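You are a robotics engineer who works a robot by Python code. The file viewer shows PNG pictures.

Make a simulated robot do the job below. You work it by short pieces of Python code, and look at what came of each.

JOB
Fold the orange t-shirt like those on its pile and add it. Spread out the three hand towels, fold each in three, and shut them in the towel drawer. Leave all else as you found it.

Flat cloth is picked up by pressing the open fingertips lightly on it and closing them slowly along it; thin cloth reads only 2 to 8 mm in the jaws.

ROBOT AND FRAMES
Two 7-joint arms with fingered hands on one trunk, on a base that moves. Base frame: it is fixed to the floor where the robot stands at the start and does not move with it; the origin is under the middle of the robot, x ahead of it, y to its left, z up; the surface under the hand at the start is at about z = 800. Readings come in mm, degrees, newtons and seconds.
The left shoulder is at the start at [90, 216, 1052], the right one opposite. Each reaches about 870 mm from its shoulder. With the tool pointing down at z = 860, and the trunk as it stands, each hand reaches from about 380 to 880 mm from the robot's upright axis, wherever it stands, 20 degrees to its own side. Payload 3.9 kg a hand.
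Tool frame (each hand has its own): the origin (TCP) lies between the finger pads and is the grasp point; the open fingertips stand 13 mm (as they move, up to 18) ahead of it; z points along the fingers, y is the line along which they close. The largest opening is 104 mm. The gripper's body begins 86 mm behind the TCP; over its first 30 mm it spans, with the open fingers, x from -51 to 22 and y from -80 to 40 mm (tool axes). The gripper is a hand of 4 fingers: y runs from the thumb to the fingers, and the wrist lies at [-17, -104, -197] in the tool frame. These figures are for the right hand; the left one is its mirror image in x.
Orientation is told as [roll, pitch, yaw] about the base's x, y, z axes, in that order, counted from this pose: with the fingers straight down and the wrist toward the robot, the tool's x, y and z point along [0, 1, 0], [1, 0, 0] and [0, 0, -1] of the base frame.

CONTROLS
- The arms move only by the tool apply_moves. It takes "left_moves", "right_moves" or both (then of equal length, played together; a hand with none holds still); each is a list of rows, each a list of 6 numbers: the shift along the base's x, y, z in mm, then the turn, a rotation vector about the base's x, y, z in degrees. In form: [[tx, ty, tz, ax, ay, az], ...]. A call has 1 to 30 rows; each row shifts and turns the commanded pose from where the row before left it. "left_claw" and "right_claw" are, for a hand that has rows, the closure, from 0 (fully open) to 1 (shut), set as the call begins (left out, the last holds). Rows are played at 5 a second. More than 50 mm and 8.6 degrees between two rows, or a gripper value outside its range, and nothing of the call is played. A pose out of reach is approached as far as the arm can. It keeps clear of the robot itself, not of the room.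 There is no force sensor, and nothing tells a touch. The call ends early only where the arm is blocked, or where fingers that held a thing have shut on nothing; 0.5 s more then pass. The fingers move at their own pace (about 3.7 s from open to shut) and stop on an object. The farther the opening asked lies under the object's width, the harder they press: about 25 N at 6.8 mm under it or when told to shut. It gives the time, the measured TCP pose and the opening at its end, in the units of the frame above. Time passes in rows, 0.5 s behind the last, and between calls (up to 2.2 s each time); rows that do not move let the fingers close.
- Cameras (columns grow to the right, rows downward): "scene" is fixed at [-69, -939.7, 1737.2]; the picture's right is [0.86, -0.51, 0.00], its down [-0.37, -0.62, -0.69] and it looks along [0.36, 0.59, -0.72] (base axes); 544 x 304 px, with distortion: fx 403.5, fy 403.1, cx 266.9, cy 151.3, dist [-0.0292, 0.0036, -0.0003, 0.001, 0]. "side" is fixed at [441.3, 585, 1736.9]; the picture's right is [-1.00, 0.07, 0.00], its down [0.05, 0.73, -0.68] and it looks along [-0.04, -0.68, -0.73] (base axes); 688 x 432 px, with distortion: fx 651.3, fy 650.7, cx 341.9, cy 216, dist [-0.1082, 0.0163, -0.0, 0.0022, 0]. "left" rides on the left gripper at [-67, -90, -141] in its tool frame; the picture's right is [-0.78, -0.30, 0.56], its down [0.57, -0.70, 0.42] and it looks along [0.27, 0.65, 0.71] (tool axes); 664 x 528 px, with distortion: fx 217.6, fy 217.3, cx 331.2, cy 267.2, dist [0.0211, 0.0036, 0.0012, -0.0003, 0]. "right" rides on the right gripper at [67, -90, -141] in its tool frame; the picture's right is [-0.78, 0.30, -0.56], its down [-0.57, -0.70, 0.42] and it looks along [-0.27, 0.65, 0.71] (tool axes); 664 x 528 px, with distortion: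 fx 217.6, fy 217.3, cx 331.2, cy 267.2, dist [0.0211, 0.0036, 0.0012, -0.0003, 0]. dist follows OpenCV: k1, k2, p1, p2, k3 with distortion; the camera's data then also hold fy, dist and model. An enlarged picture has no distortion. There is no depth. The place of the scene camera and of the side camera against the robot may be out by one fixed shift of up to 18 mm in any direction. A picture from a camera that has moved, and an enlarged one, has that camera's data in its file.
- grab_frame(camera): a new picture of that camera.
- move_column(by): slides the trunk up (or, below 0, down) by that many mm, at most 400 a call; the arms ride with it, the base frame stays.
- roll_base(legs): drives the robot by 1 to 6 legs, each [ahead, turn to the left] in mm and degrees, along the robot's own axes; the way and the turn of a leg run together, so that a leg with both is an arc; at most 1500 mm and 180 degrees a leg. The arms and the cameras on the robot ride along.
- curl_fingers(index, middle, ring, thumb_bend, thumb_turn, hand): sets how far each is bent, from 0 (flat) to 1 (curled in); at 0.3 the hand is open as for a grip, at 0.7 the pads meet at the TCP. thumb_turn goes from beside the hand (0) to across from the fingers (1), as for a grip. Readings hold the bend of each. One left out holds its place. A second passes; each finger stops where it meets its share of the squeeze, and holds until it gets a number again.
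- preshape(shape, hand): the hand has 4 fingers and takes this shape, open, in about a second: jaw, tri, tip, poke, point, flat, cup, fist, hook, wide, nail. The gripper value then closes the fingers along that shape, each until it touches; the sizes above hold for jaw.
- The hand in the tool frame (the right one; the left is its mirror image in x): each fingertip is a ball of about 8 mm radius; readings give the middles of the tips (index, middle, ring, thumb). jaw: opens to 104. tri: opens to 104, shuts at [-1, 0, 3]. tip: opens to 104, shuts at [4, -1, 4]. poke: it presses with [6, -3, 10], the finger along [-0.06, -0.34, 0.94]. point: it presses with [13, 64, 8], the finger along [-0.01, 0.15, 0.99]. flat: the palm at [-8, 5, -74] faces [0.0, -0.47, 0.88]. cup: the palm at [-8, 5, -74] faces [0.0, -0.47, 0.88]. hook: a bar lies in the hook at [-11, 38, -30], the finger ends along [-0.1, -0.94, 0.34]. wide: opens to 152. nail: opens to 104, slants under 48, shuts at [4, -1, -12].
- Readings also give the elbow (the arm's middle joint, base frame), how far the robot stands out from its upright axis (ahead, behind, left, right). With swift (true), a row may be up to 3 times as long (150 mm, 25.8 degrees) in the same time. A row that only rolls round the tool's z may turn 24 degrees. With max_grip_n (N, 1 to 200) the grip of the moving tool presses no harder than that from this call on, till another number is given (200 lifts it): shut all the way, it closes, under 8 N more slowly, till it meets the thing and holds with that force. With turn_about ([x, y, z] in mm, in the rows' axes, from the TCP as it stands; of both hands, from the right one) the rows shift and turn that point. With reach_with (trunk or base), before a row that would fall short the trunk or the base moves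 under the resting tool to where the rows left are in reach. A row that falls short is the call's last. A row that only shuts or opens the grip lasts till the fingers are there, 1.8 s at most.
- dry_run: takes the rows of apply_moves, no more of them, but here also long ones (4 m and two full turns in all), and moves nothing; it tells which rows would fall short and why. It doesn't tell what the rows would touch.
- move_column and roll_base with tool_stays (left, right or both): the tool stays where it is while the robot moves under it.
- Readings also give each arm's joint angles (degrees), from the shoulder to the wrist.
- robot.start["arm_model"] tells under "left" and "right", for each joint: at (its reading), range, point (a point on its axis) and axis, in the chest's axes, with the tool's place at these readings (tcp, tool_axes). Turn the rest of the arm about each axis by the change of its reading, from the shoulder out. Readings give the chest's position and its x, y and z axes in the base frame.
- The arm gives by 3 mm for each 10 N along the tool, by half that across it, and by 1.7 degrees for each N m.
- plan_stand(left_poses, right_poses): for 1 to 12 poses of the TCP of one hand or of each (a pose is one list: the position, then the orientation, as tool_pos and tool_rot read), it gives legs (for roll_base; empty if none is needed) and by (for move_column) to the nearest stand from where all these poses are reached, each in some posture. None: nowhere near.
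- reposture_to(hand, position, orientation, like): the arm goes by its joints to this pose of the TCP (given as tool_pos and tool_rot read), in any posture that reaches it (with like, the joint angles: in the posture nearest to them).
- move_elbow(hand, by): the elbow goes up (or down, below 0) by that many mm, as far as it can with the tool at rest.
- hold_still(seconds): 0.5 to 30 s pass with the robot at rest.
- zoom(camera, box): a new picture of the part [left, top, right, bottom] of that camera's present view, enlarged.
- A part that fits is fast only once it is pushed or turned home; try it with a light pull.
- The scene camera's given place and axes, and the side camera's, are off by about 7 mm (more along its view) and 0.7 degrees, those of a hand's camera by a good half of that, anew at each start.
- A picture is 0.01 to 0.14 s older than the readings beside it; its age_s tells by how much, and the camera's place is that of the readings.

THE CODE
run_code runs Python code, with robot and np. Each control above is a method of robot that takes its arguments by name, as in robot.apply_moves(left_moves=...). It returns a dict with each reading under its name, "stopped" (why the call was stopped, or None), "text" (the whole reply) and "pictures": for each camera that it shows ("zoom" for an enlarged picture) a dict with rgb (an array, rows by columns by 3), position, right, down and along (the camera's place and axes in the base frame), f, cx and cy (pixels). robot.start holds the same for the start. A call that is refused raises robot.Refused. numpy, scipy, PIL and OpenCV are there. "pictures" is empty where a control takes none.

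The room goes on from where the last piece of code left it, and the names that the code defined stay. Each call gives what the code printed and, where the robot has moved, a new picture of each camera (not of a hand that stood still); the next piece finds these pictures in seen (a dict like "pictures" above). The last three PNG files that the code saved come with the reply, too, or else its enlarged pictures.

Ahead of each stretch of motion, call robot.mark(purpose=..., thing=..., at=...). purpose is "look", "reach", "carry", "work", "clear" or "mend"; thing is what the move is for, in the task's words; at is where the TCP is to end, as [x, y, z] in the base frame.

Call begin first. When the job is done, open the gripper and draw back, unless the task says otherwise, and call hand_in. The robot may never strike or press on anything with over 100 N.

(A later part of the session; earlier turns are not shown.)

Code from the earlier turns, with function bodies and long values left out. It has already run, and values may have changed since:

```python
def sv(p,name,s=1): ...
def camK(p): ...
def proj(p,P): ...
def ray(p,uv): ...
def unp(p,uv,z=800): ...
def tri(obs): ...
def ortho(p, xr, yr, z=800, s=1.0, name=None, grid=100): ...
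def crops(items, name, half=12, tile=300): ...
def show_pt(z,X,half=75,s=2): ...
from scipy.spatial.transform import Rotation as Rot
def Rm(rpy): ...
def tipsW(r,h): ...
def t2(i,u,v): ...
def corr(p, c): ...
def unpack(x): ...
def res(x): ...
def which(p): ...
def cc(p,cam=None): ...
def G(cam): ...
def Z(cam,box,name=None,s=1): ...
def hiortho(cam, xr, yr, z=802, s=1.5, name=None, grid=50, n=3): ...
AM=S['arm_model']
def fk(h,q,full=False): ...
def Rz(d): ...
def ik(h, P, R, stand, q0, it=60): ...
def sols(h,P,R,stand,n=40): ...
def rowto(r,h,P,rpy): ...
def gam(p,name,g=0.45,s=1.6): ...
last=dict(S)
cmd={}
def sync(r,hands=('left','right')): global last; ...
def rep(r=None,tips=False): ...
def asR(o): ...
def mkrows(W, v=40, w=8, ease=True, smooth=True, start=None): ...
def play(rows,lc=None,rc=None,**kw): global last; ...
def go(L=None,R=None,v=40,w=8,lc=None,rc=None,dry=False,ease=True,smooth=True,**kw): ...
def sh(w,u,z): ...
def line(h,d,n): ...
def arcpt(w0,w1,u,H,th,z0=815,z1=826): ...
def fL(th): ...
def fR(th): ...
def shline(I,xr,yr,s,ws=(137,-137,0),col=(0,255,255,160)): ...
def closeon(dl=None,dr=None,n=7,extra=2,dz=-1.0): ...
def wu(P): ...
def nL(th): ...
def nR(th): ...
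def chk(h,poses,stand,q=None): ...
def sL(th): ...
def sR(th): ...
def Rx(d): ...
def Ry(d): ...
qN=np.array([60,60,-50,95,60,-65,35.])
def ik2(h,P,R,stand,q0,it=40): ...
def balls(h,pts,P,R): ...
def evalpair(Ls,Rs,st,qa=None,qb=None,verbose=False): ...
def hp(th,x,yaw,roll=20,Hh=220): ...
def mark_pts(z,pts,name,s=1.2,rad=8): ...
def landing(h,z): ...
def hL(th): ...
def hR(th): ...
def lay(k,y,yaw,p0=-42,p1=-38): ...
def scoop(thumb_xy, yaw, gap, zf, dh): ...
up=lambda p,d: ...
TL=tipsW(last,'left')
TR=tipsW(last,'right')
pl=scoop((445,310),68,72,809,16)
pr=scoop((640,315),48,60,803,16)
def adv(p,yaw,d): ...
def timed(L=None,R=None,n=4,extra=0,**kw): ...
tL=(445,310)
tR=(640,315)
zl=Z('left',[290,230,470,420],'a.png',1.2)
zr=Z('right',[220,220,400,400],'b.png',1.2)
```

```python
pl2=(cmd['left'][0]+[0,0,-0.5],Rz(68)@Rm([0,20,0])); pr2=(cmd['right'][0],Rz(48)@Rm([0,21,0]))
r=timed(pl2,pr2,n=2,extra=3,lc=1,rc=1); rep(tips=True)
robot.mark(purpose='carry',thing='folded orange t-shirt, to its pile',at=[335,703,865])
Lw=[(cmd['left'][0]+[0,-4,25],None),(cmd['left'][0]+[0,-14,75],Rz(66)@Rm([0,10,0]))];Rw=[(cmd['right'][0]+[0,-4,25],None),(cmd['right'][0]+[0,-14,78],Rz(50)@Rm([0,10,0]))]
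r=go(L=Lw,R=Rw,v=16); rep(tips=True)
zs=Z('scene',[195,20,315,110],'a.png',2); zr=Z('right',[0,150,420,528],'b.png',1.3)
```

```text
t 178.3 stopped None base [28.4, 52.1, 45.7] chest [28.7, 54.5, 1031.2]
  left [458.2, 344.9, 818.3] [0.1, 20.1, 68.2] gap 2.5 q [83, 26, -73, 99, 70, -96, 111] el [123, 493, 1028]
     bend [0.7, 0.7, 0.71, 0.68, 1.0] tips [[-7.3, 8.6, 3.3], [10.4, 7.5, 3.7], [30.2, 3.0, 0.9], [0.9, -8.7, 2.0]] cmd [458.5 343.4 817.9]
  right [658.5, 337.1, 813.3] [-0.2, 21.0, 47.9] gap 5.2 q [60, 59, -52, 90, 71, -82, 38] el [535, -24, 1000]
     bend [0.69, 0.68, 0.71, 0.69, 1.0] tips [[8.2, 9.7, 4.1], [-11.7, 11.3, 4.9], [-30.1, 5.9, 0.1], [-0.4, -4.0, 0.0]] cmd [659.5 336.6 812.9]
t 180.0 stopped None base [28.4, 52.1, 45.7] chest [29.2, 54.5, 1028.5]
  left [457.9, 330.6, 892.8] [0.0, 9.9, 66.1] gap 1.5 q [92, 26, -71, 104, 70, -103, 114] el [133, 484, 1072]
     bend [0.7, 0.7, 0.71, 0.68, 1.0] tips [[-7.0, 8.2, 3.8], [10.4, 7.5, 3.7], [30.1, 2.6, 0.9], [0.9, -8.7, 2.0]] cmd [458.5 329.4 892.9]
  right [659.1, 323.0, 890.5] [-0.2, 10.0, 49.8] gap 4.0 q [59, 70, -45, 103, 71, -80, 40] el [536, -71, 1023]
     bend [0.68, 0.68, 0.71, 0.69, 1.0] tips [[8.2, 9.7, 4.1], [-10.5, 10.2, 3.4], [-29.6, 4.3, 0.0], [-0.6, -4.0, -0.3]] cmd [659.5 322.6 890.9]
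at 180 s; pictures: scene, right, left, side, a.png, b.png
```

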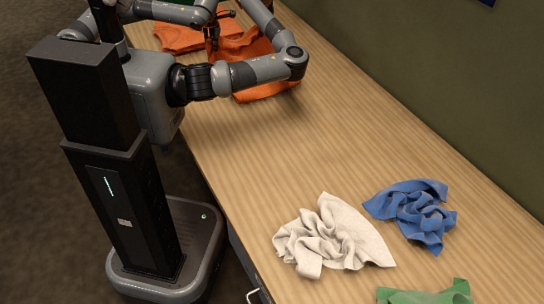

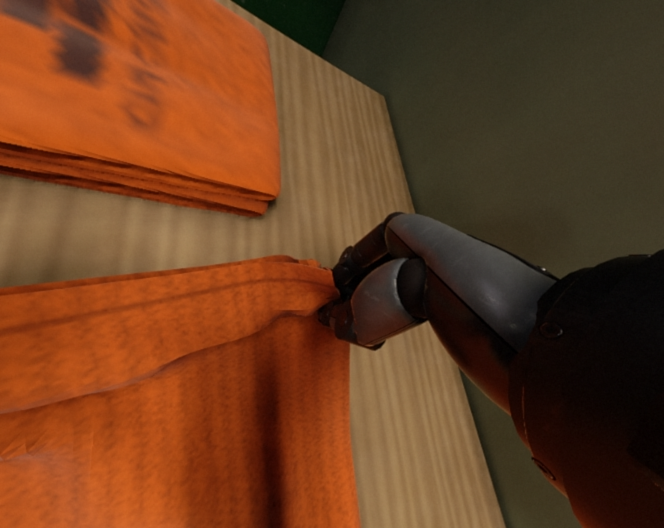

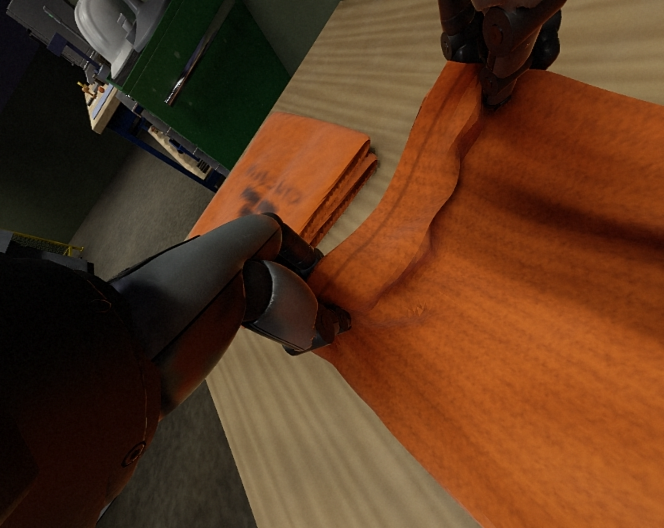

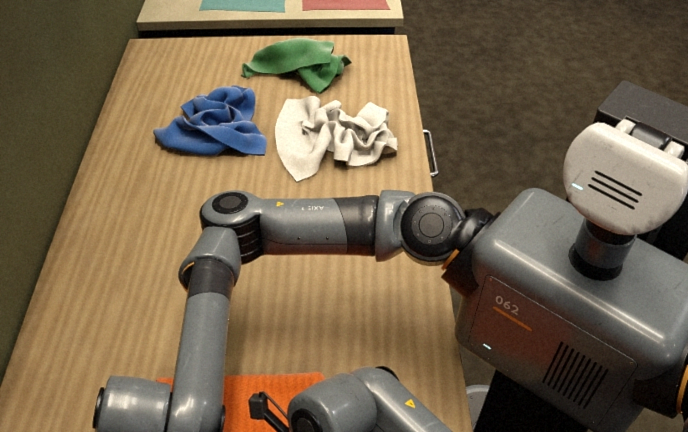

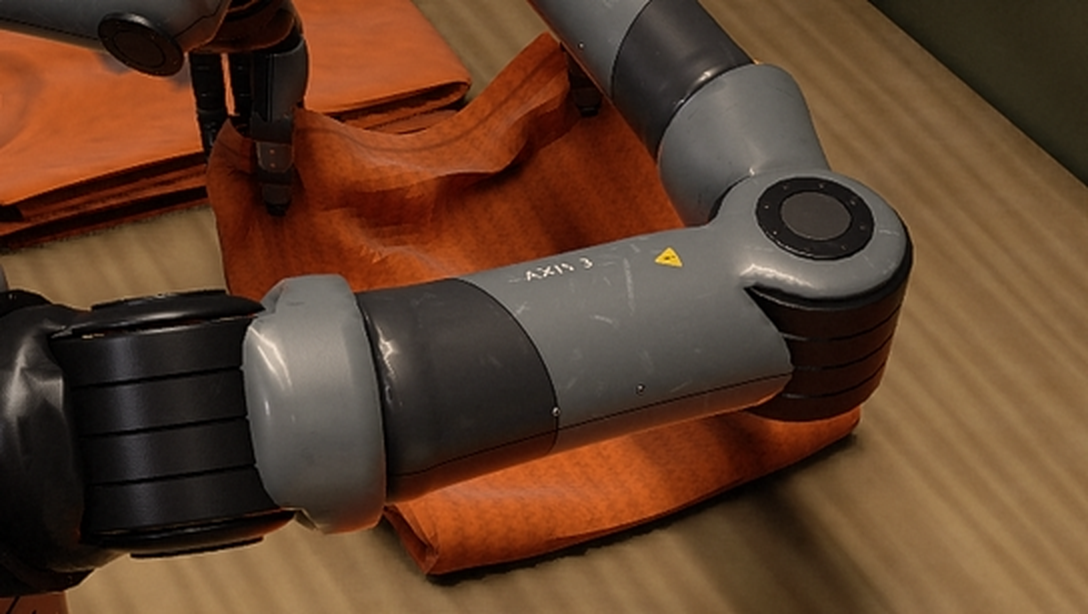

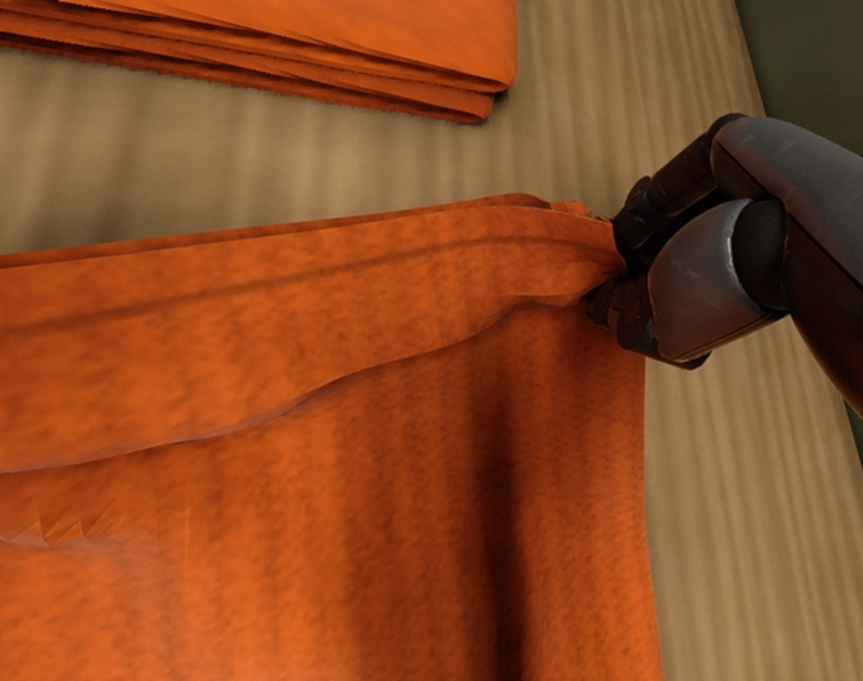

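```python
pts=[(473,386,806),(550,365,806),(628,385,806),(675,355,806),(445,362,806)]
mark_pts(G('right'),pts,'a.png',1.3,rad=4); mark_pts(G('left'),pts,'b.png',1.3,rad=4); mark_pts(zs,pts,'c.png',1.6,rad=4)
```

```text
at 180 s; pictures: a.png, b.png, c.png
```

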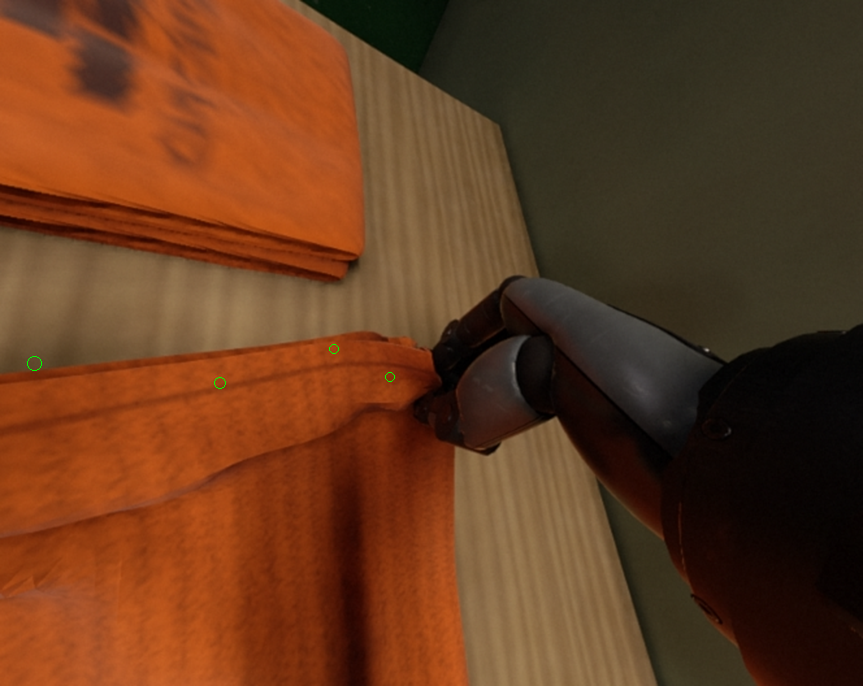

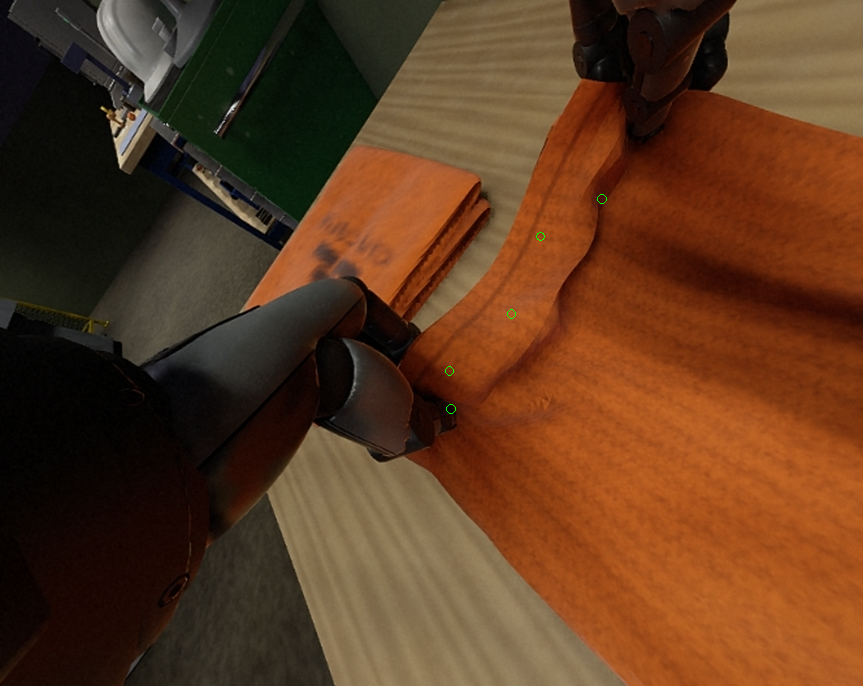

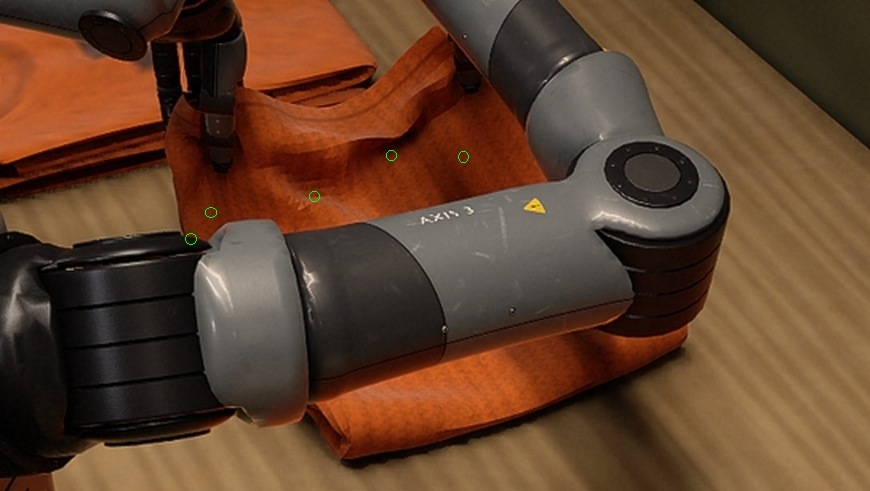

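```python
r=robot.move_column(by=150); sync(r); rep(tips=True)
zs=Z('scene',[185,0,325,120],'a.png',2)
```

```text
t 182.7 stopped None base [28.4, 52.1, 45.7] chest [29.5, 54.7, 1176.6]
  left [458.6, 329.9, 1041.3] [0.0, 10.0, 66.1] gap 1.5 q [93, 26, -72, 104, 71, -102, 114] el [133, 484, 1224]
     bend [0.7, 0.7, 0.71, 0.68, 1.0] tips [[-7.0, 8.2, 3.8], [10.4, 7.5, 3.7], [30.1, 2.6, 0.9], [0.9, -8.7, 2.0]] cmd [ 458.6  329.9 1041.3]
  right [659.4, 323.2, 1039.9] [-0.2, 10.0, 49.9] gap 4.0 q [60, 70, -46, 103, 72, -79, 40] el [536, -72, 1176]
     bend [0.68, 0.68, 0.71, 0.69, 1.0] tips [[8.2, 9.7, 4.1], [-10.5, 10.2, 3.4], [-29.6, 4.3, 0.0], [-0.6, -4.0, -0.3]] cmd [ 659.4  323.2 1039.9]
at 183 s; pictures: scene, right, left, side, a.png
```

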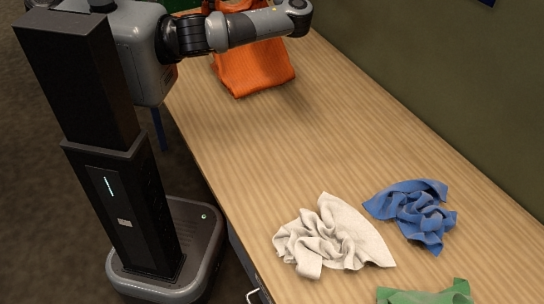

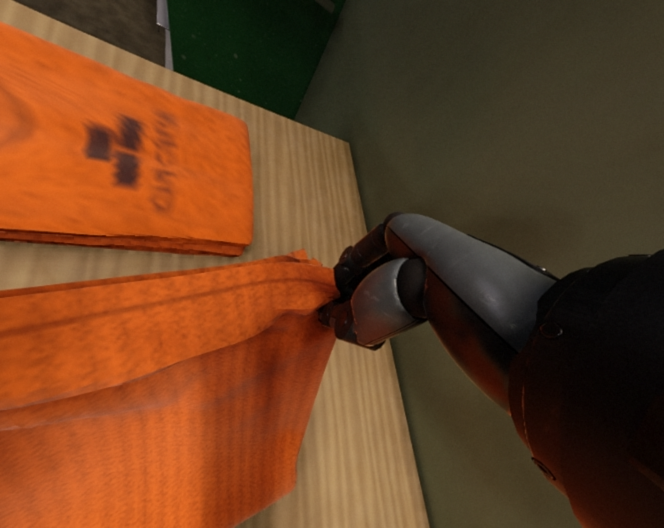

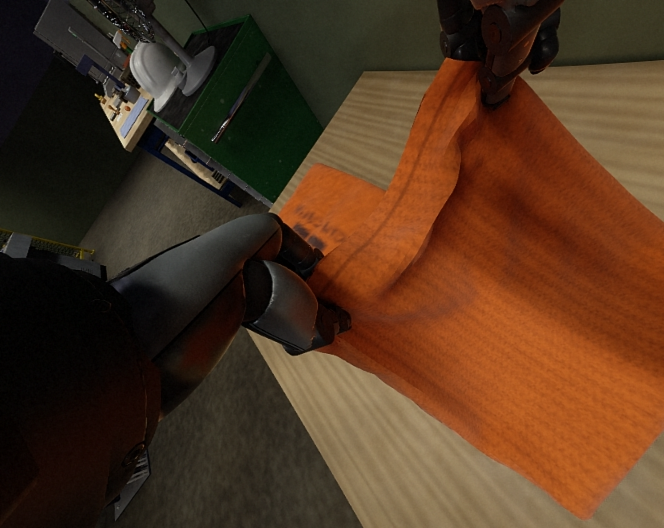

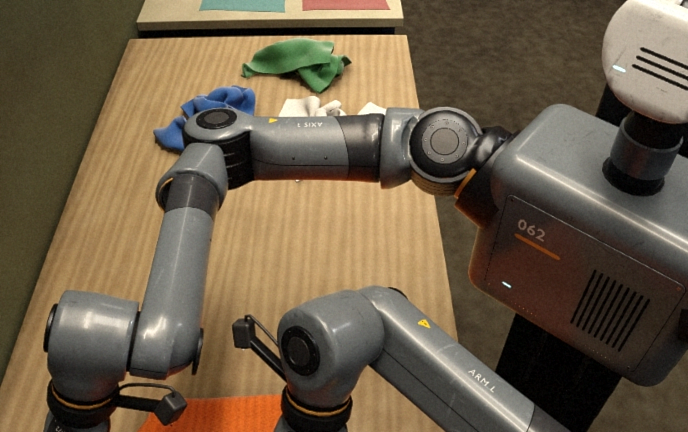

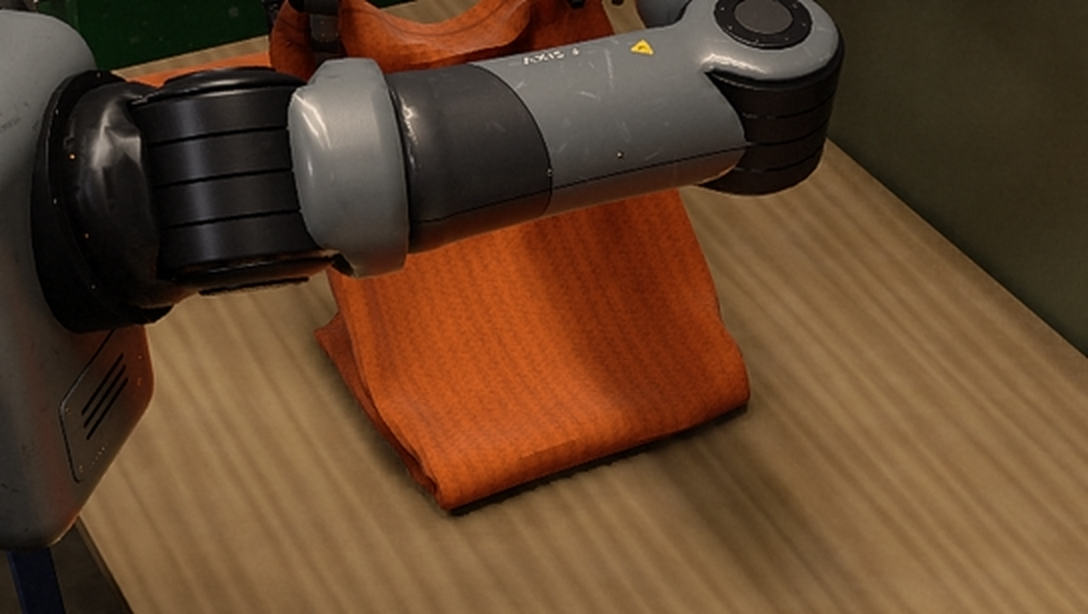

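```python
print(unp(zs,np.array([(316,335),(447,510),(748,398)])/2,808))
zs2=Z('scene',[205,40,260,105],'a.png',2)
zl=Z('left',[300,280,664,528],'b.png',1.5); zr=Z('right',[200,200,380,400],'c.png',1.3)
```

```text
[[439.6 348.6 808. ]
 [426.  103.8 808. ]
 [685.  105.9 808. ]]
at 183 s; pictures: a.png, b.png, c.png
```

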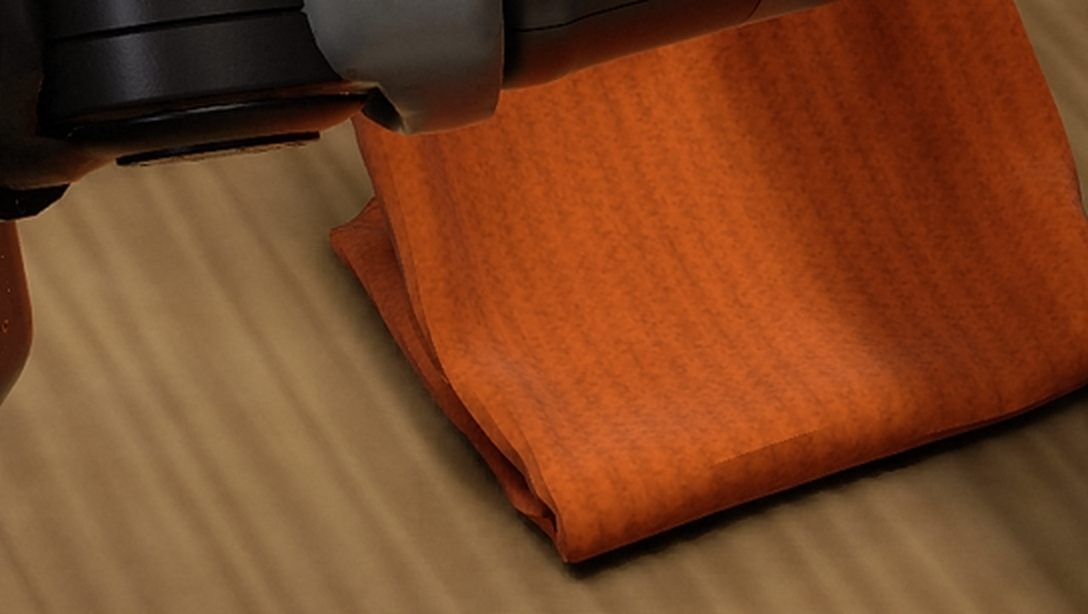

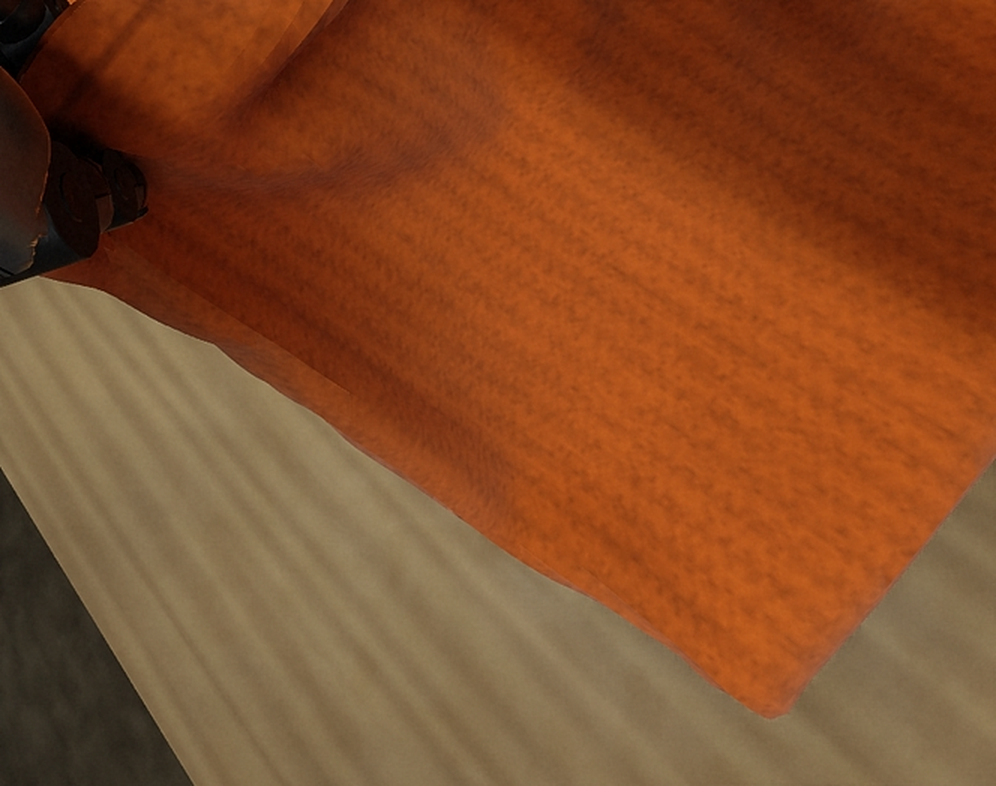

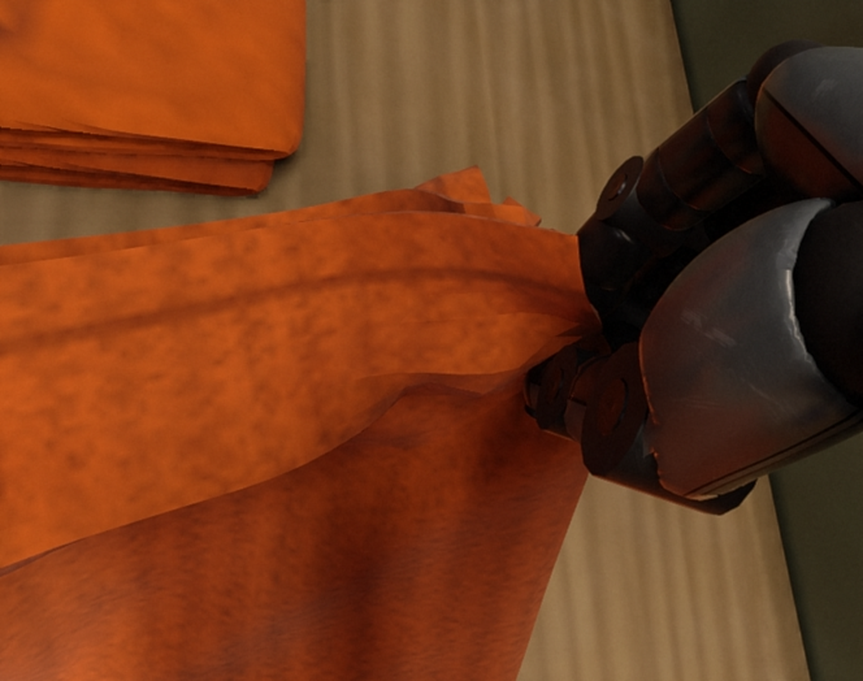

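```python
rep(True)
import inspect
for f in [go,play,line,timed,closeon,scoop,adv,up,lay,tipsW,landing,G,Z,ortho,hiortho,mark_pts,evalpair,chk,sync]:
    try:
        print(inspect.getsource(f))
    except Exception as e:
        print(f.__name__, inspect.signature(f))
```

```text
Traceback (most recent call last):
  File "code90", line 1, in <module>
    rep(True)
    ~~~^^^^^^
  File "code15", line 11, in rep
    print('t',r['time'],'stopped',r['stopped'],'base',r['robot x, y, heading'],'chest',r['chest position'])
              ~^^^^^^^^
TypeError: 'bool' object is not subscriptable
at 183 s; pictures: none, as the robot has not moved
```

```python
rep(tips=True)
```

```text
t 182.7 stopped None base [28.4, 52.1, 45.7] chest [29.5, 54.7, 1176.6]
  left [458.6, 329.9, 1041.3] [0.0, 10.0, 66.1] gap 1.5 q [93, 26, -72, 104, 71, -102, 114] el [133, 484, 1224]
     bend [0.7, 0.7, 0.71, 0.68, 1.0] tips [[-7.0, 8.2, 3.8], [10.4, 7.5, 3.7], [30.1, 2.6, 0.9], [0.9, -8.7, 2.0]] cmd [ 458.6  329.9 1041.3]
  right [659.4, 323.2, 1039.9] [-0.2, 10.0, 49.9] gap 4.0 q [60, 70, -46, 103, 72, -79, 40] el [536, -72, 1176]
     bend [0.68, 0.68, 0.71, 0.69, 1.0] tips [[8.2, 9.7, 4.1], [-10.5, 10.2, 3.4], [-29.6, 4.3, 0.0], [-0.6, -4.0, -0.3]] cmd [ 659.4  323.2 1039.9]
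at 183 s; pictures: none, as the robot has not moved
```

```python
sv(G('scene'),'a.png',2); sv(G('left'),'b.png',1.5); sv(G('right'),'c.png',1.5)
```

```text
at 183 s; pictures: a.png, b.png, c.png
```

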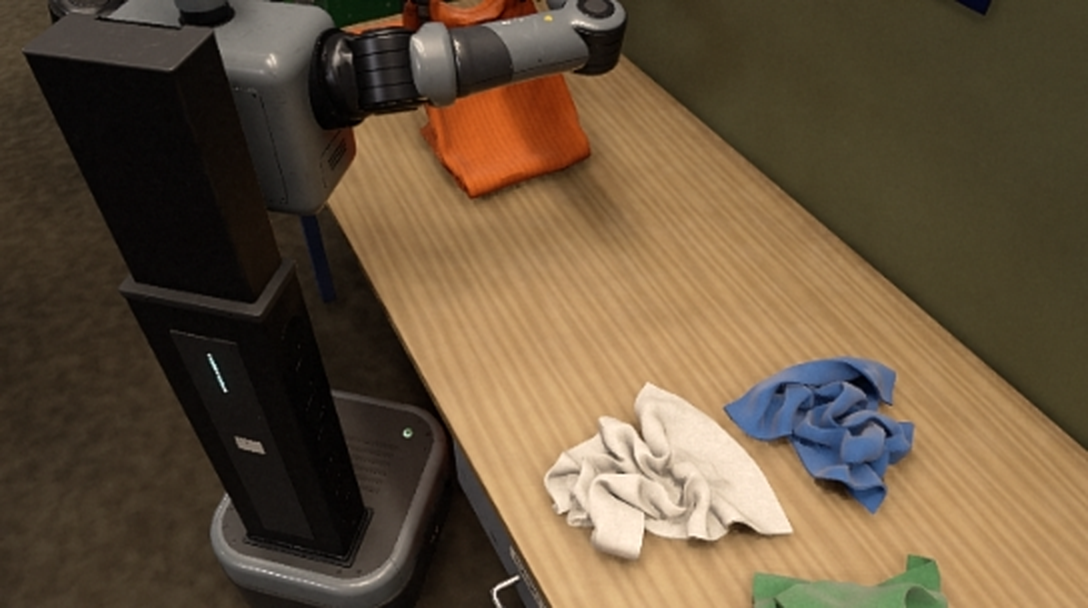

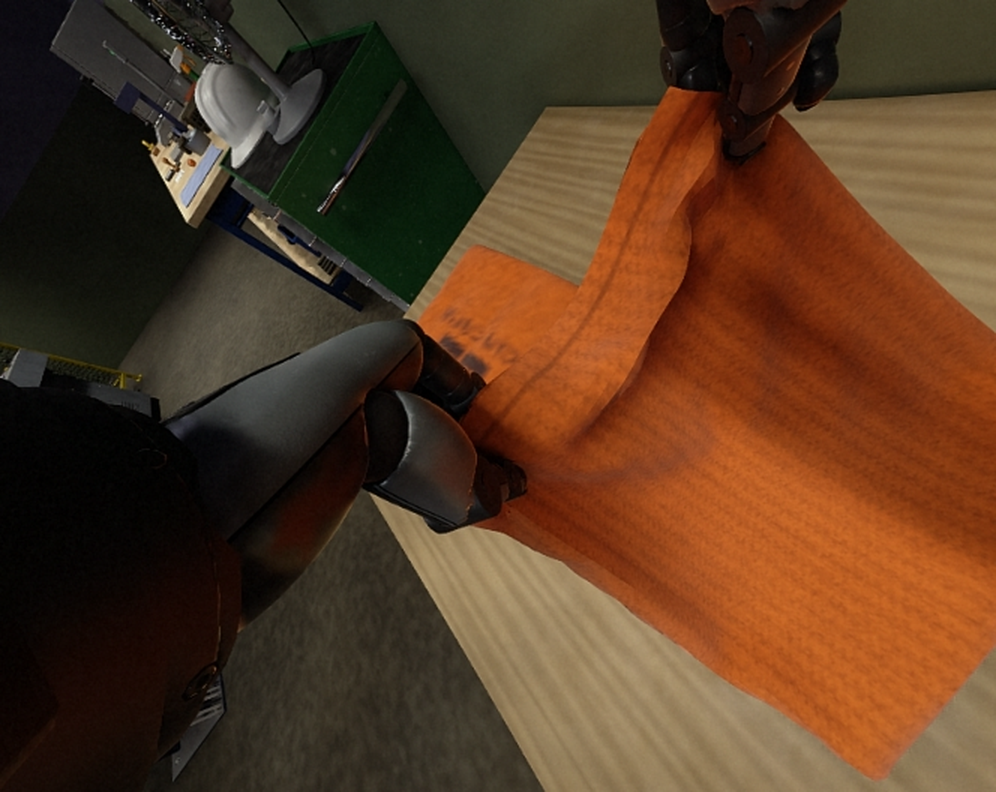

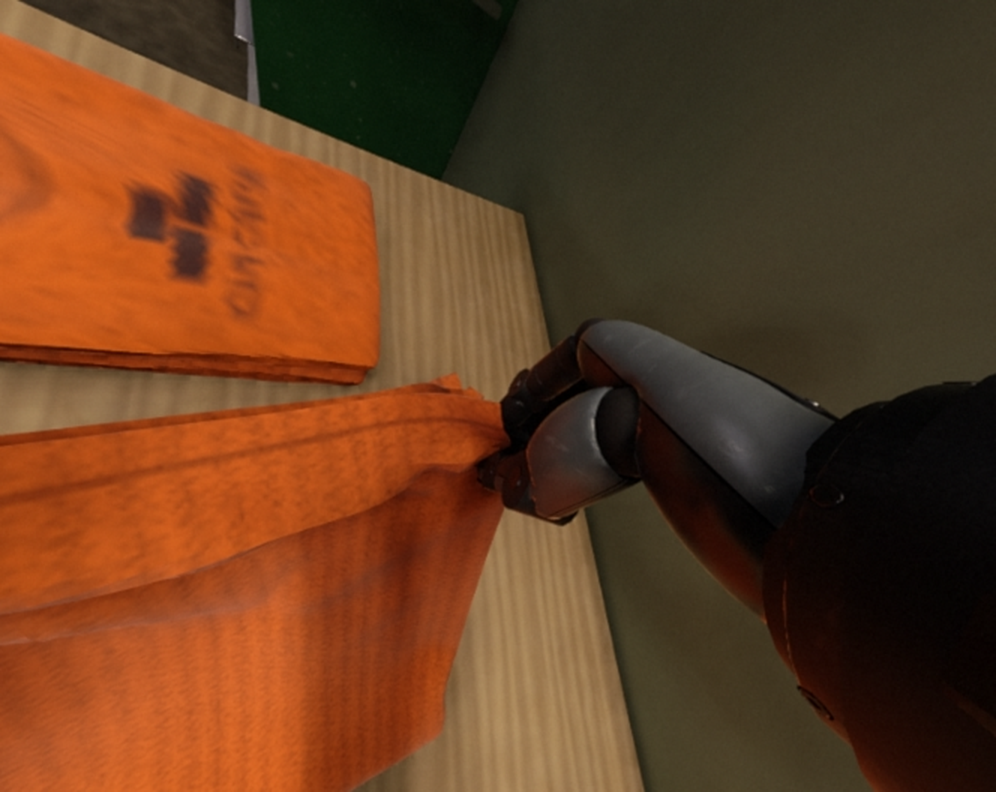

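```python
zs=Z('scene',[180,0,330,110],'a.png',1.5)
zr=Z('right',[180,200,420,380],'b.png',1.5)
p=G('side'); sv(p,'c.png',1.5)
print(zs['rgb'].shape,zr['rgb'].shape)
```

```text
(307, 544, 3) (524, 664, 3)
at 183 s; pictures: a.png, b.png, c.png
```

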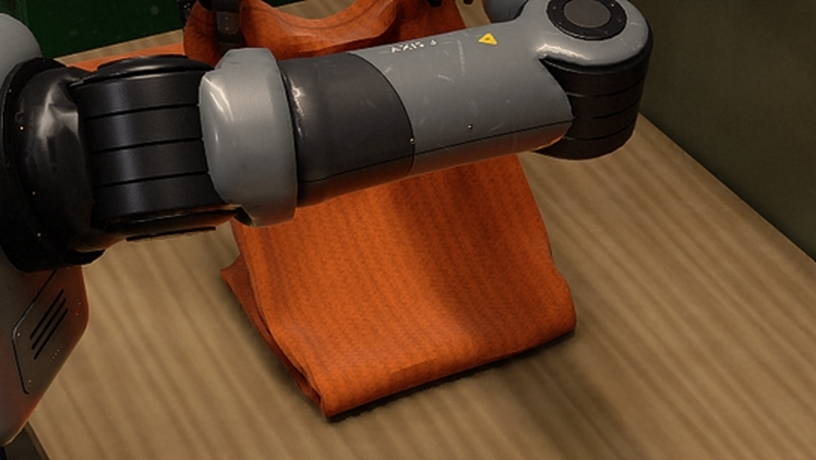

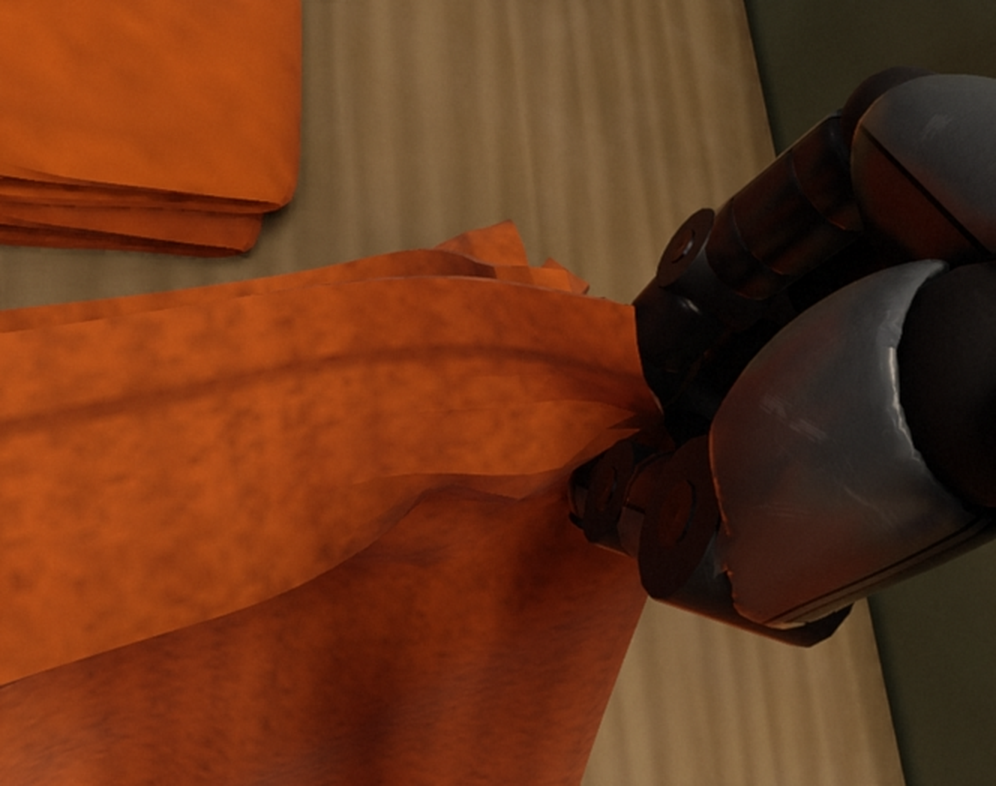

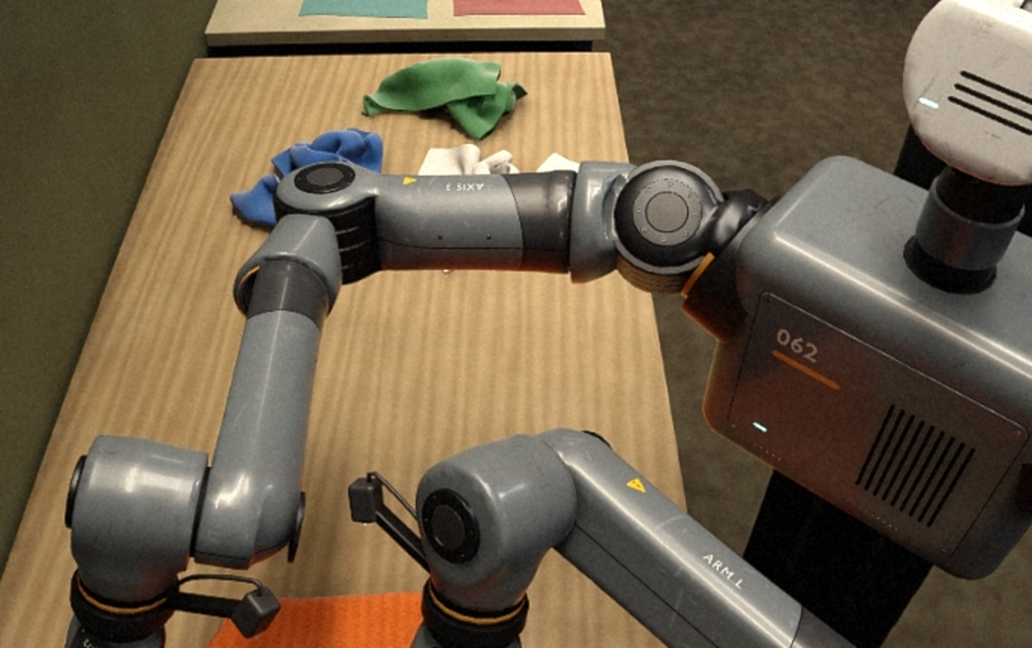

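```python
for uv in [(510,222),(440,247),(548,260),(590,288)]:
    print(unp(zr,np.array(uv)/1.5,808), unp(zr,np.array(uv)/1.5,1040))
for uv in [(328,416),(576,328),(220,272),(240,255)]:
    print(unp(zs,np.array(uv)/1.5,805))
pr=G('right'); pl=G('left')
print(unp(pr,np.array([443,735])/1.5,810),unp(pl,np.array([880,778])/1.5,810))
print(unp(pr,np.array([365,382])/1.5,802),unp(pr,np.array([0,362])/1.5,802))
```

```text
[[764.8 463.5 808. ]] [[ 646.9  375.6 1040. ]]
[[726.1 451.1 808. ]] [[ 631.3  370.6 1040. ]]
[[782.  442.9 808. ]] [[ 653.8  367.3 1040. ]]
[[803.1 427.1 808. ]] [[ 662.3  361.  1040. ]]
[[427.8 108.8 805. ]]
[[686.5 105.4 805. ]]
[[441.4 356.8 805. ]]
[[470.7 373.1 805. ]]
[[682.   87.1 810. ]] [[416.7  96.3 810. ]]
[[646.6 455.3 802. ]] [[392.6 476.6 802. ]]
at 183 s; pictures: none, as the robot has not moved
```

```python
print(qN, AM['left']['range'], AM['right']['range'])
print({k:v for k,v in last.items() if 'out' in k})
import itertools,time
def pose(x,y,z,yaw,p=0,lean=0,ldir=0):
    # lean: fingers point toward direction ldir by lean degrees
    return (np.array([x,y,z],float),Rz(ldir)@Ry(-lean)@Rz(-ldir)@Rz(yaw)@Rm([0,p,0]))
def pathA(yl,yr,lean,yl2,yr2):
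    pts=[(330,1041,0),(200,1105,.5),(70,1155,1),(25,1085,1),(160,960,.5),(300,835,0)]
    L=[pose(459,y,z,yl2+(yl-yl2)*k,0,lean*k) for y,z,k in pts]; R=[pose(659,y,z,yr2+(yr-yr2)*k,0,lean*k) for y,z,k in pts]
    return L,R
res=[];t0=time.time()
qa0=np.array(last['left_joint angles']);qb0=np.array(last['right_joint angles'])
for st in itertools.product([-40,20,70],[-60,0,60],[10,25,40],[1177,1250]):
    for yl,yr,lean in [(40,40,20)]:
        L,R=pathA(yl,yr,lean,66,60)
        m,c,_,_=evalpair(L,R,st,qa0,qb0); res.append((round(m),round(c),st,yl,yr,lean))
res.sort(key=lambda r:-min(r[0],r[1]/2)); print(time.time()-t0)
for r in res[:12]: print(r)
```

```text
[ 60.  60. -50.  95.  60. -65.  35.] [[-66.0, 170.0], [-23.0, 147.0], [-147.0, 147.0], [2.0, 144.0], [-164.0, 164.0], [-115.0, 115.0], [-172.0, 172.0]] [[-66.0, 170.0], [-23.0, 147.0], [-147.0, 147.0], [2.0, 144.0], [-164.0, 164.0], [-115.0, 115.0], [-172.0, 172.0]]
{'stands out': [690.0, 240.0, 300.0, 530.0]}
3.098569631576538
(18, 12, (-40, -60, 40, 1177), 40, 40, 20)
(18, 12, (-40, -60, 40, 1250), 40, 40, 20)
(15, 12, (-40, 0, 25, 1177), 40, 40, 20)
(14, 12, (-40, 0, 40, 1177), 40, 40, 20)
(17, 12, (-40, 0, 40, 1250), 40, 40, 20)
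(15, 12, (-40, 60, 25, 1177), 40, 40, 20)
(15, 12, (-40, 60, 25, 1250), 40, 40, 20)
(13, 12, (-40, 60, 40, 1177), 40, 40, 20)
(12, 12, (-40, 60, 40, 1250), 40, 40, 20)
(10, 12, (20, -60, 25, 1177), 40, 40, 20)
(6, 12, (20, -60, 40, 1177), 40, 40, 20)
(8, 12, (20, -60, 40, 1250), 40, 40, 20)
at 183 s; pictures: none, as the robot has not moved
```

```python
res=[]
for st in itertools.product([-60,-20,28,70],[-80,-20,52],[30,45.7,60],[1177]):
    for yl,yr,lean in [(40,40,20),(30,30,30),(55,50,25)]:
        L,R=pathA(yl,yr,lean,75,70)
        L=L[1:]+[pose(475,330,815,75,8),pose(475,330,900,75,0)];R=R[1:]+[pose(645,330,815,70,8),pose(645,330,900,70,0)]
        m,c,_,_=evalpair(L,R,st,qa0,qb0); res.append((round(m),round(c),st,yl,yr,lean))
res.sort(key=lambda r:-r[0])
for r in res[:10]: print(r)
r=res[0]; L,R=pathA(*r[3:],75,70);L=L+[pose(475,330,815,75,8)];R=R+[pose(645,330,815,70,8)]
evalpair(L,R,r[2],qa0,qb0,True)
print('here'); evalpair(L,R,(28.4,52.1,45.7,1177),qa0,qb0,True)
```

```text
(16, -5, (-60, -20, 45.7, 1177), 40, 40, 20)
(16, -5, (-60, -20, 45.7, 1177), 55, 50, 25)
(14, -5, (-20, 52, 30, 1177), 40, 40, 20)
(14, -5, (-20, 52, 30, 1177), 55, 50, 25)
(13, -10, (-60, -20, 45.7, 1177), 30, 30, 30)
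(12, -5, (-60, 52, 30, 1177), 40, 40, 20)
(12, -10, (-60, 52, 30, 1177), 30, 30, 30)
(12, -5, (-60, 52, 30, 1177), 55, 50, 25)
(12, -5, (-20, -80, 45.7, 1177), 40, 40, 20)
(11, -5, (-60, 52, 45.7, 1177), 40, 40, 20)
 L [ 459  330 1041] [ 99  14 -81  75  65 -96 109] e0 elz1234 | R [ 659  330 1041] [ 69  54 -48  69  78 -65   1] e0 elz1170 | m19 clr18
 L [ 459  200 1105] [105  15 -76  92  61 -94 113] e0 elz1266 | R [ 659  200 1105] [ 57  84 -43 103  71 -63  25] e0 elz1209 | m21 clr35
 L [ 459   70 1155] [112   8 -73  96  54 -89 114] e0 elz1291 | R [ 659   70 1155] [ 57 118 -54 123  67 -48  46] e0 elz1300 | m21 clr12
 L [ 459   25 1085] [111  -1 -79  93  50 -89 121] e0 elz1262 | R [ 659   25 1085] [ 53 126 -66 128  54 -32  56] e0 elz1316 | m16 clr12
 L [459 160 960] [ 90   3 -84  89  45 -92 121] e0 elz1170 | R [659 160 960] [ 43  89 -53 108  58 -42  35] e0 elz1194 | m23 clr35
 L [459 300 835] [ 73  -1 -83  62  38 -89 112] e0 elz1086 | R [659 300 835] [ 52  51 -54  67  74 -45  -2] e0 elz1090 | m22 clr18
 L [475 330 815] [ 73  -4 -79  48  45 -80 102] e0 elz1087 | R [645 330 815] [ 59  38 -55  51  73 -53  -6] e0 elz1088 | m19 clr-4
here
 L [ 459  330 1041] [107  25 -86 104  77 -98 129] e0 elz1289 | R [ 659  330 1041] [ 55  75 -44 106  79 -62  19] e0 elz1179 | m17 clr18
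 L [ 459  200 1105] [116  19 -78 112  74 -96 132] e0 elz1327 | R [ 659  200 1105] [ 55 112 -48 130  79 -50  37] e0 elz1288 | m14 clr35
 L [ 459   70 1155] [126   9 -73 110  67 -93 130] e0 elz1353 | R [ 659   70 1155] [ 81 141 -75 144  72 -46  42] e7 elz1297 | m-7 clr12
 L [ 459   25 1085] [126  -3 -78 106  63 -92 138] e0 elz1323 | R [ 659   25 1085] [ 70 147 -86 144  54 -28  49] e23 elz1316 | m-23 clr-28
 L [459 160 960] [102   4 -90 108  57 -96 142] e0 elz1226 | R [659 160 960] [ 39 114 -63 132  44 -29  57] e0 elz1281 | m12 clr35
 L [459 300 835] [ 78   9 -93  93  48 -98 134] e0 elz1116 | R [659 300 835] [ 39  71 -56 102  61 -39  21] e0 elz1115 | m17 clr18
 L [475 330 815] [ 70  11 -86  86  45 -93 122] e0 elz1083 | R [645 330 815] [ 44  61 -57  94  62 -51  20] e0 elz1091 | m22 clr-4
at 183 s; pictures: none, as the robot has not moved
```

```python
def pathA(yl,yr,lean):
    pts=[(330,1041,0,10),(200,1105,.5,0),(75,1150,1,0),(25,1080,1,0),(155,955,.5,8),(292,832,0,20)]
    L=[pose(459,y,z,66+(yl-66)*k,p,lean*k) for y,z,k,p in pts]; R=[pose(659,y,z,50+(yr-50)*k,p,lean*k) for y,z,k,p in pts]
    return L,R
res=[]
for st in itertools.product([-70,-40,-10],[-30,10,52],[25,35,45],[1150,1177]):
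    for yl,yr,lean in [(50,50,20)]:
        L,R=pathA(yl,yr,lean)
        L=L+[pose(472,325,815,50,8),pose(462,310,900,50,0)];R=R+[pose(650,325,815,80,8),pose(648,305,900,80,0)]
        m,c,_,_=evalpair(L,R,st,qa0,qb0); res.append((round(m),round(c),st,yl,yr,lean))
res.sort(key=lambda r:-r[0])
for r in res[:10]: print(r)
evalpair(L,R,res[0][2],qa0,qb0,True)
```

```text
(17, 8, (-70, 52, 35, 1150), 50, 50, 20)
(17, 21, (-40, 10, 35, 1150), 50, 50, 20)
(17, 13, (-40, 52, 35, 1150), 50, 50, 20)
(17, 17, (-40, 52, 35, 1177), 50, 50, 20)
(15, 13, (-70, 10, 45, 1150), 50, 50, 20)
(15, 24, (-40, -30, 45, 1150), 50, 50, 20)
(15, 24, (-40, -30, 45, 1177), 50, 50, 20)
(15, 24, (-10, -30, 35, 1150), 50, 50, 20)
(15, 20, (-10, 52, 25, 1150), 50, 50, 20)
(15, 22, (-10, 52, 25, 1177), 50, 50, 20)
 L [ 459  330 1041] [100  27 -77  86  77 -97 108] e0 elz1232 | R [ 659  330 1041] [ 81  41 -54  57  73 -77  16] e0 elz1171 | m18 clr15
 L [ 459  200 1105] [113  19 -79  95  72 -97 123] e0 elz1284 | R [ 659  200 1105] [ 64  74 -43  99  70 -68  23] e0 elz1174 | m18 clr21
 L [ 459   75 1150] [123   7 -76  89  69 -96 128] e0 elz1308 | R [ 659   75 1150] [ 58 104 -43 113  82 -51  17] e0 elz1244 | m19 clr13
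 L [ 459   25 1080] [122  -4 -80  84  66 -95 134] e0 elz1275 | R [ 659   25 1080] [ 53 115 -54 119  81 -33  18] e0 elz1266 | m19 clr8
 L [459 155 955] [ 96   8 -83  91  60 -93 128] e0 elz1180 | R [659 155 955] [ 52  77 -51 101  66 -58  24] e0 elz1145 | m22 clr26
 L [459 292 832] [ 75  15 -77  77  60 -88 108] e0 elz1086 | R [659 292 832] [ 68  31 -57  43  70 -68   7] e0 elz1089 | m18 clr25
 L [472 325 815] [ 67  16 -76  79  39 -83  94] e0 elz1051 | R [650 325 815] [ 65  30 -52  42  81 -60 -29] e0 elz1076 | m17 clr41
 L [462 310 900] [ 75  21 -77  92  40 -92 101] e0 elz1097 | R [648 305 900] [ 61  46 -48  68  84 -60 -20] e0 elz1090 | m23 clr55
at 183 s; pictures: none, as the robot has not moved
```

```python
print(evalpair(L,R,(-25,7,35,1177),qa0,qb0,True)[:2])
robot.mark(purpose='mend',thing='orange t-shirt: lay the hem half down again',at=[459,292,832])
r=robot.roll_base(legs=[[-70,-10.7]],tool_stays='both'); print(r['text'][:200]); c0=dict(cmd); sync(r); rep()
L,R=pathA(50,50,20)
rows,poses=go(L=L[1:],R=R[1:],v=35,dry=True)
```

```text
L [ 459  330 1041] [ 93  39 -77 100  73 -96 110] e0 elz1241 | R [ 659  330 1041] [ 79  38 -56  63  69 -76  24] e0 elz1182 | m19 clr29
 L [ 459  200 1105] [107  31 -80 111  69 -98 127] e0 elz1301 | R [ 659  200 1105] [ 63  70 -47 106  62 -69  33] e0 elz1188 | m17 clr30
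 L [ 459   75 1150] [119  18 -78 108  68 -97 135] e0 elz1338 | R [ 659   75 1150] [ 55 102 -42 123  70 -53  31] e0 elz1261 | m18 clr24
 L [ 459   25 1080] [117   7 -83 103  64 -97 142] e0 elz1305 | R [ 659   25 1080] [ 49 114 -54 128  63 -34  37] e0 elz1289 | m16 clr24
 L [459 155 955] [ 89  19 -84 106  54 -95 131] e0 elz1187 | R [659 155 955] [ 51  72 -54 107  57 -60  35] e0 elz1151 | m20 clr36
 L [459 292 832] [ 67  25 -77  89  55 -87 109] e0 elz1092 | R [659 292 832] [ 67  27 -59  47  66 -67  16] e0 elz1099 | m22 clr37
 L [472 325 815] [ 59  26 -75  89  34 -82  93] e0 elz1055 | R [650 325 815] [ 64  26 -55  46  76 -56 -21] e0 elz1086 | m21 clr41
 L [462 310 900] [ 66  31 -76 103  34 -92 100] e0 elz1096 | R [648 305 900] [ 59  42 -51  72  76 -56 -12] e0 elz1099 | m23 clr55
(np.float64(15.676720839941538), np.float64(24.12192630890273))
time: 185.9
left_tool_pos: [457.7, 331.8, 1042.6]
left_tool_rot: [0.0, 10.0, 66.2]
left_finger_gap: 1.5
left_shape: jaw
left_bend: [0.7, 0.7, 0.71, 0.68, 1.0]
left_fingertips: [[-7.0, 8.2, 3.8], [10.4
t 185.9 stopped None base [-23.7, 9.6, 35.3] chest [-23.3, 9.9, 1178.3]
  left [457.7, 331.8, 1042.6] [0.0, 10.0, 66.2] gap 1.5 q [88, 37, -72, 100, 69, -100, 109] el [115, 458, 1221]
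  right [659.2, 325.1, 1040.2] [0.1, 10.0, 50.0] gap 4.0 q [77, 39, -54, 66, 68, -77, 25] el [455, -37, 1177]
23 rows: every row is in reach
left fingertips at the last pose, as now bent (base frame): [[468.0, 294.0, 825.0], [451.0, 301.0, 826.0], [432.0, 305.0, 830.0], [455.0, 283.0, 833.0]]
right fingertips at the last pose, as now bent (base frame): [[658.0, 303.0, 825.0], [672.0, 291.0, 825.0], [684.0, 275.0, 831.0], [657.0, 288.0, 834.0]]
at 186 s; pictures: scene, side
```

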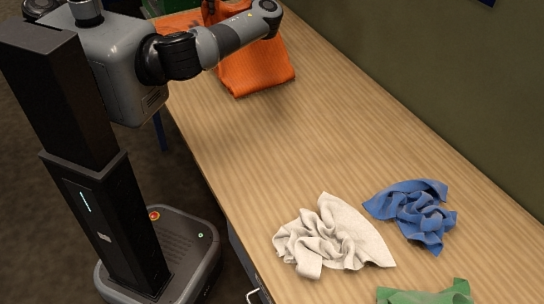

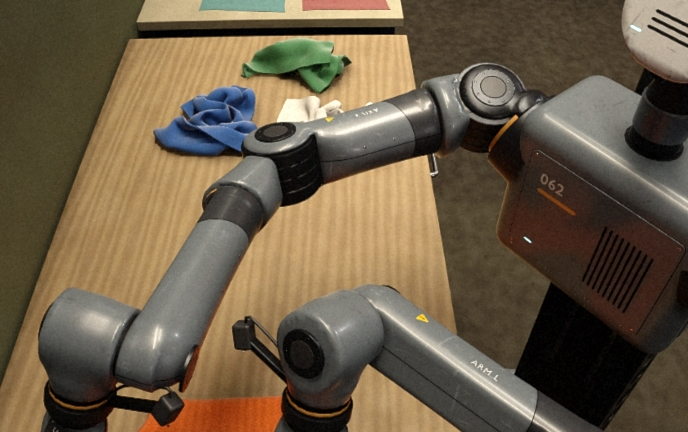

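```python
go(L=L[1:2],R=R[1:2],v=35); rep()
sv(G('left'),'a.png',1.5); sv(G('right'),'b.png',1.5); Z('scene',[170,0,330,110],'c.png',1.5)
```

```text
t 188.1 stopped None base [-23.7, 9.6, 35.3] chest [-23.4, 9.7, 1178.5]
  left [459.3, 199.6, 1104.7] [-8.4, -5.1, 58.4] gap 1.2 q [104, 29, -77, 111, 66, -101, 126] el [149, 405, 1285]
  right [659.1, 199.8, 1105.1] [-7.7, -6.3, 50.5] gap 4.0 q [60, 70, -43, 107, 61, -71, 33] el [453, -204, 1180]
at 189 s; pictures: scene, right, left, side, a.png, b.png, c.png
```

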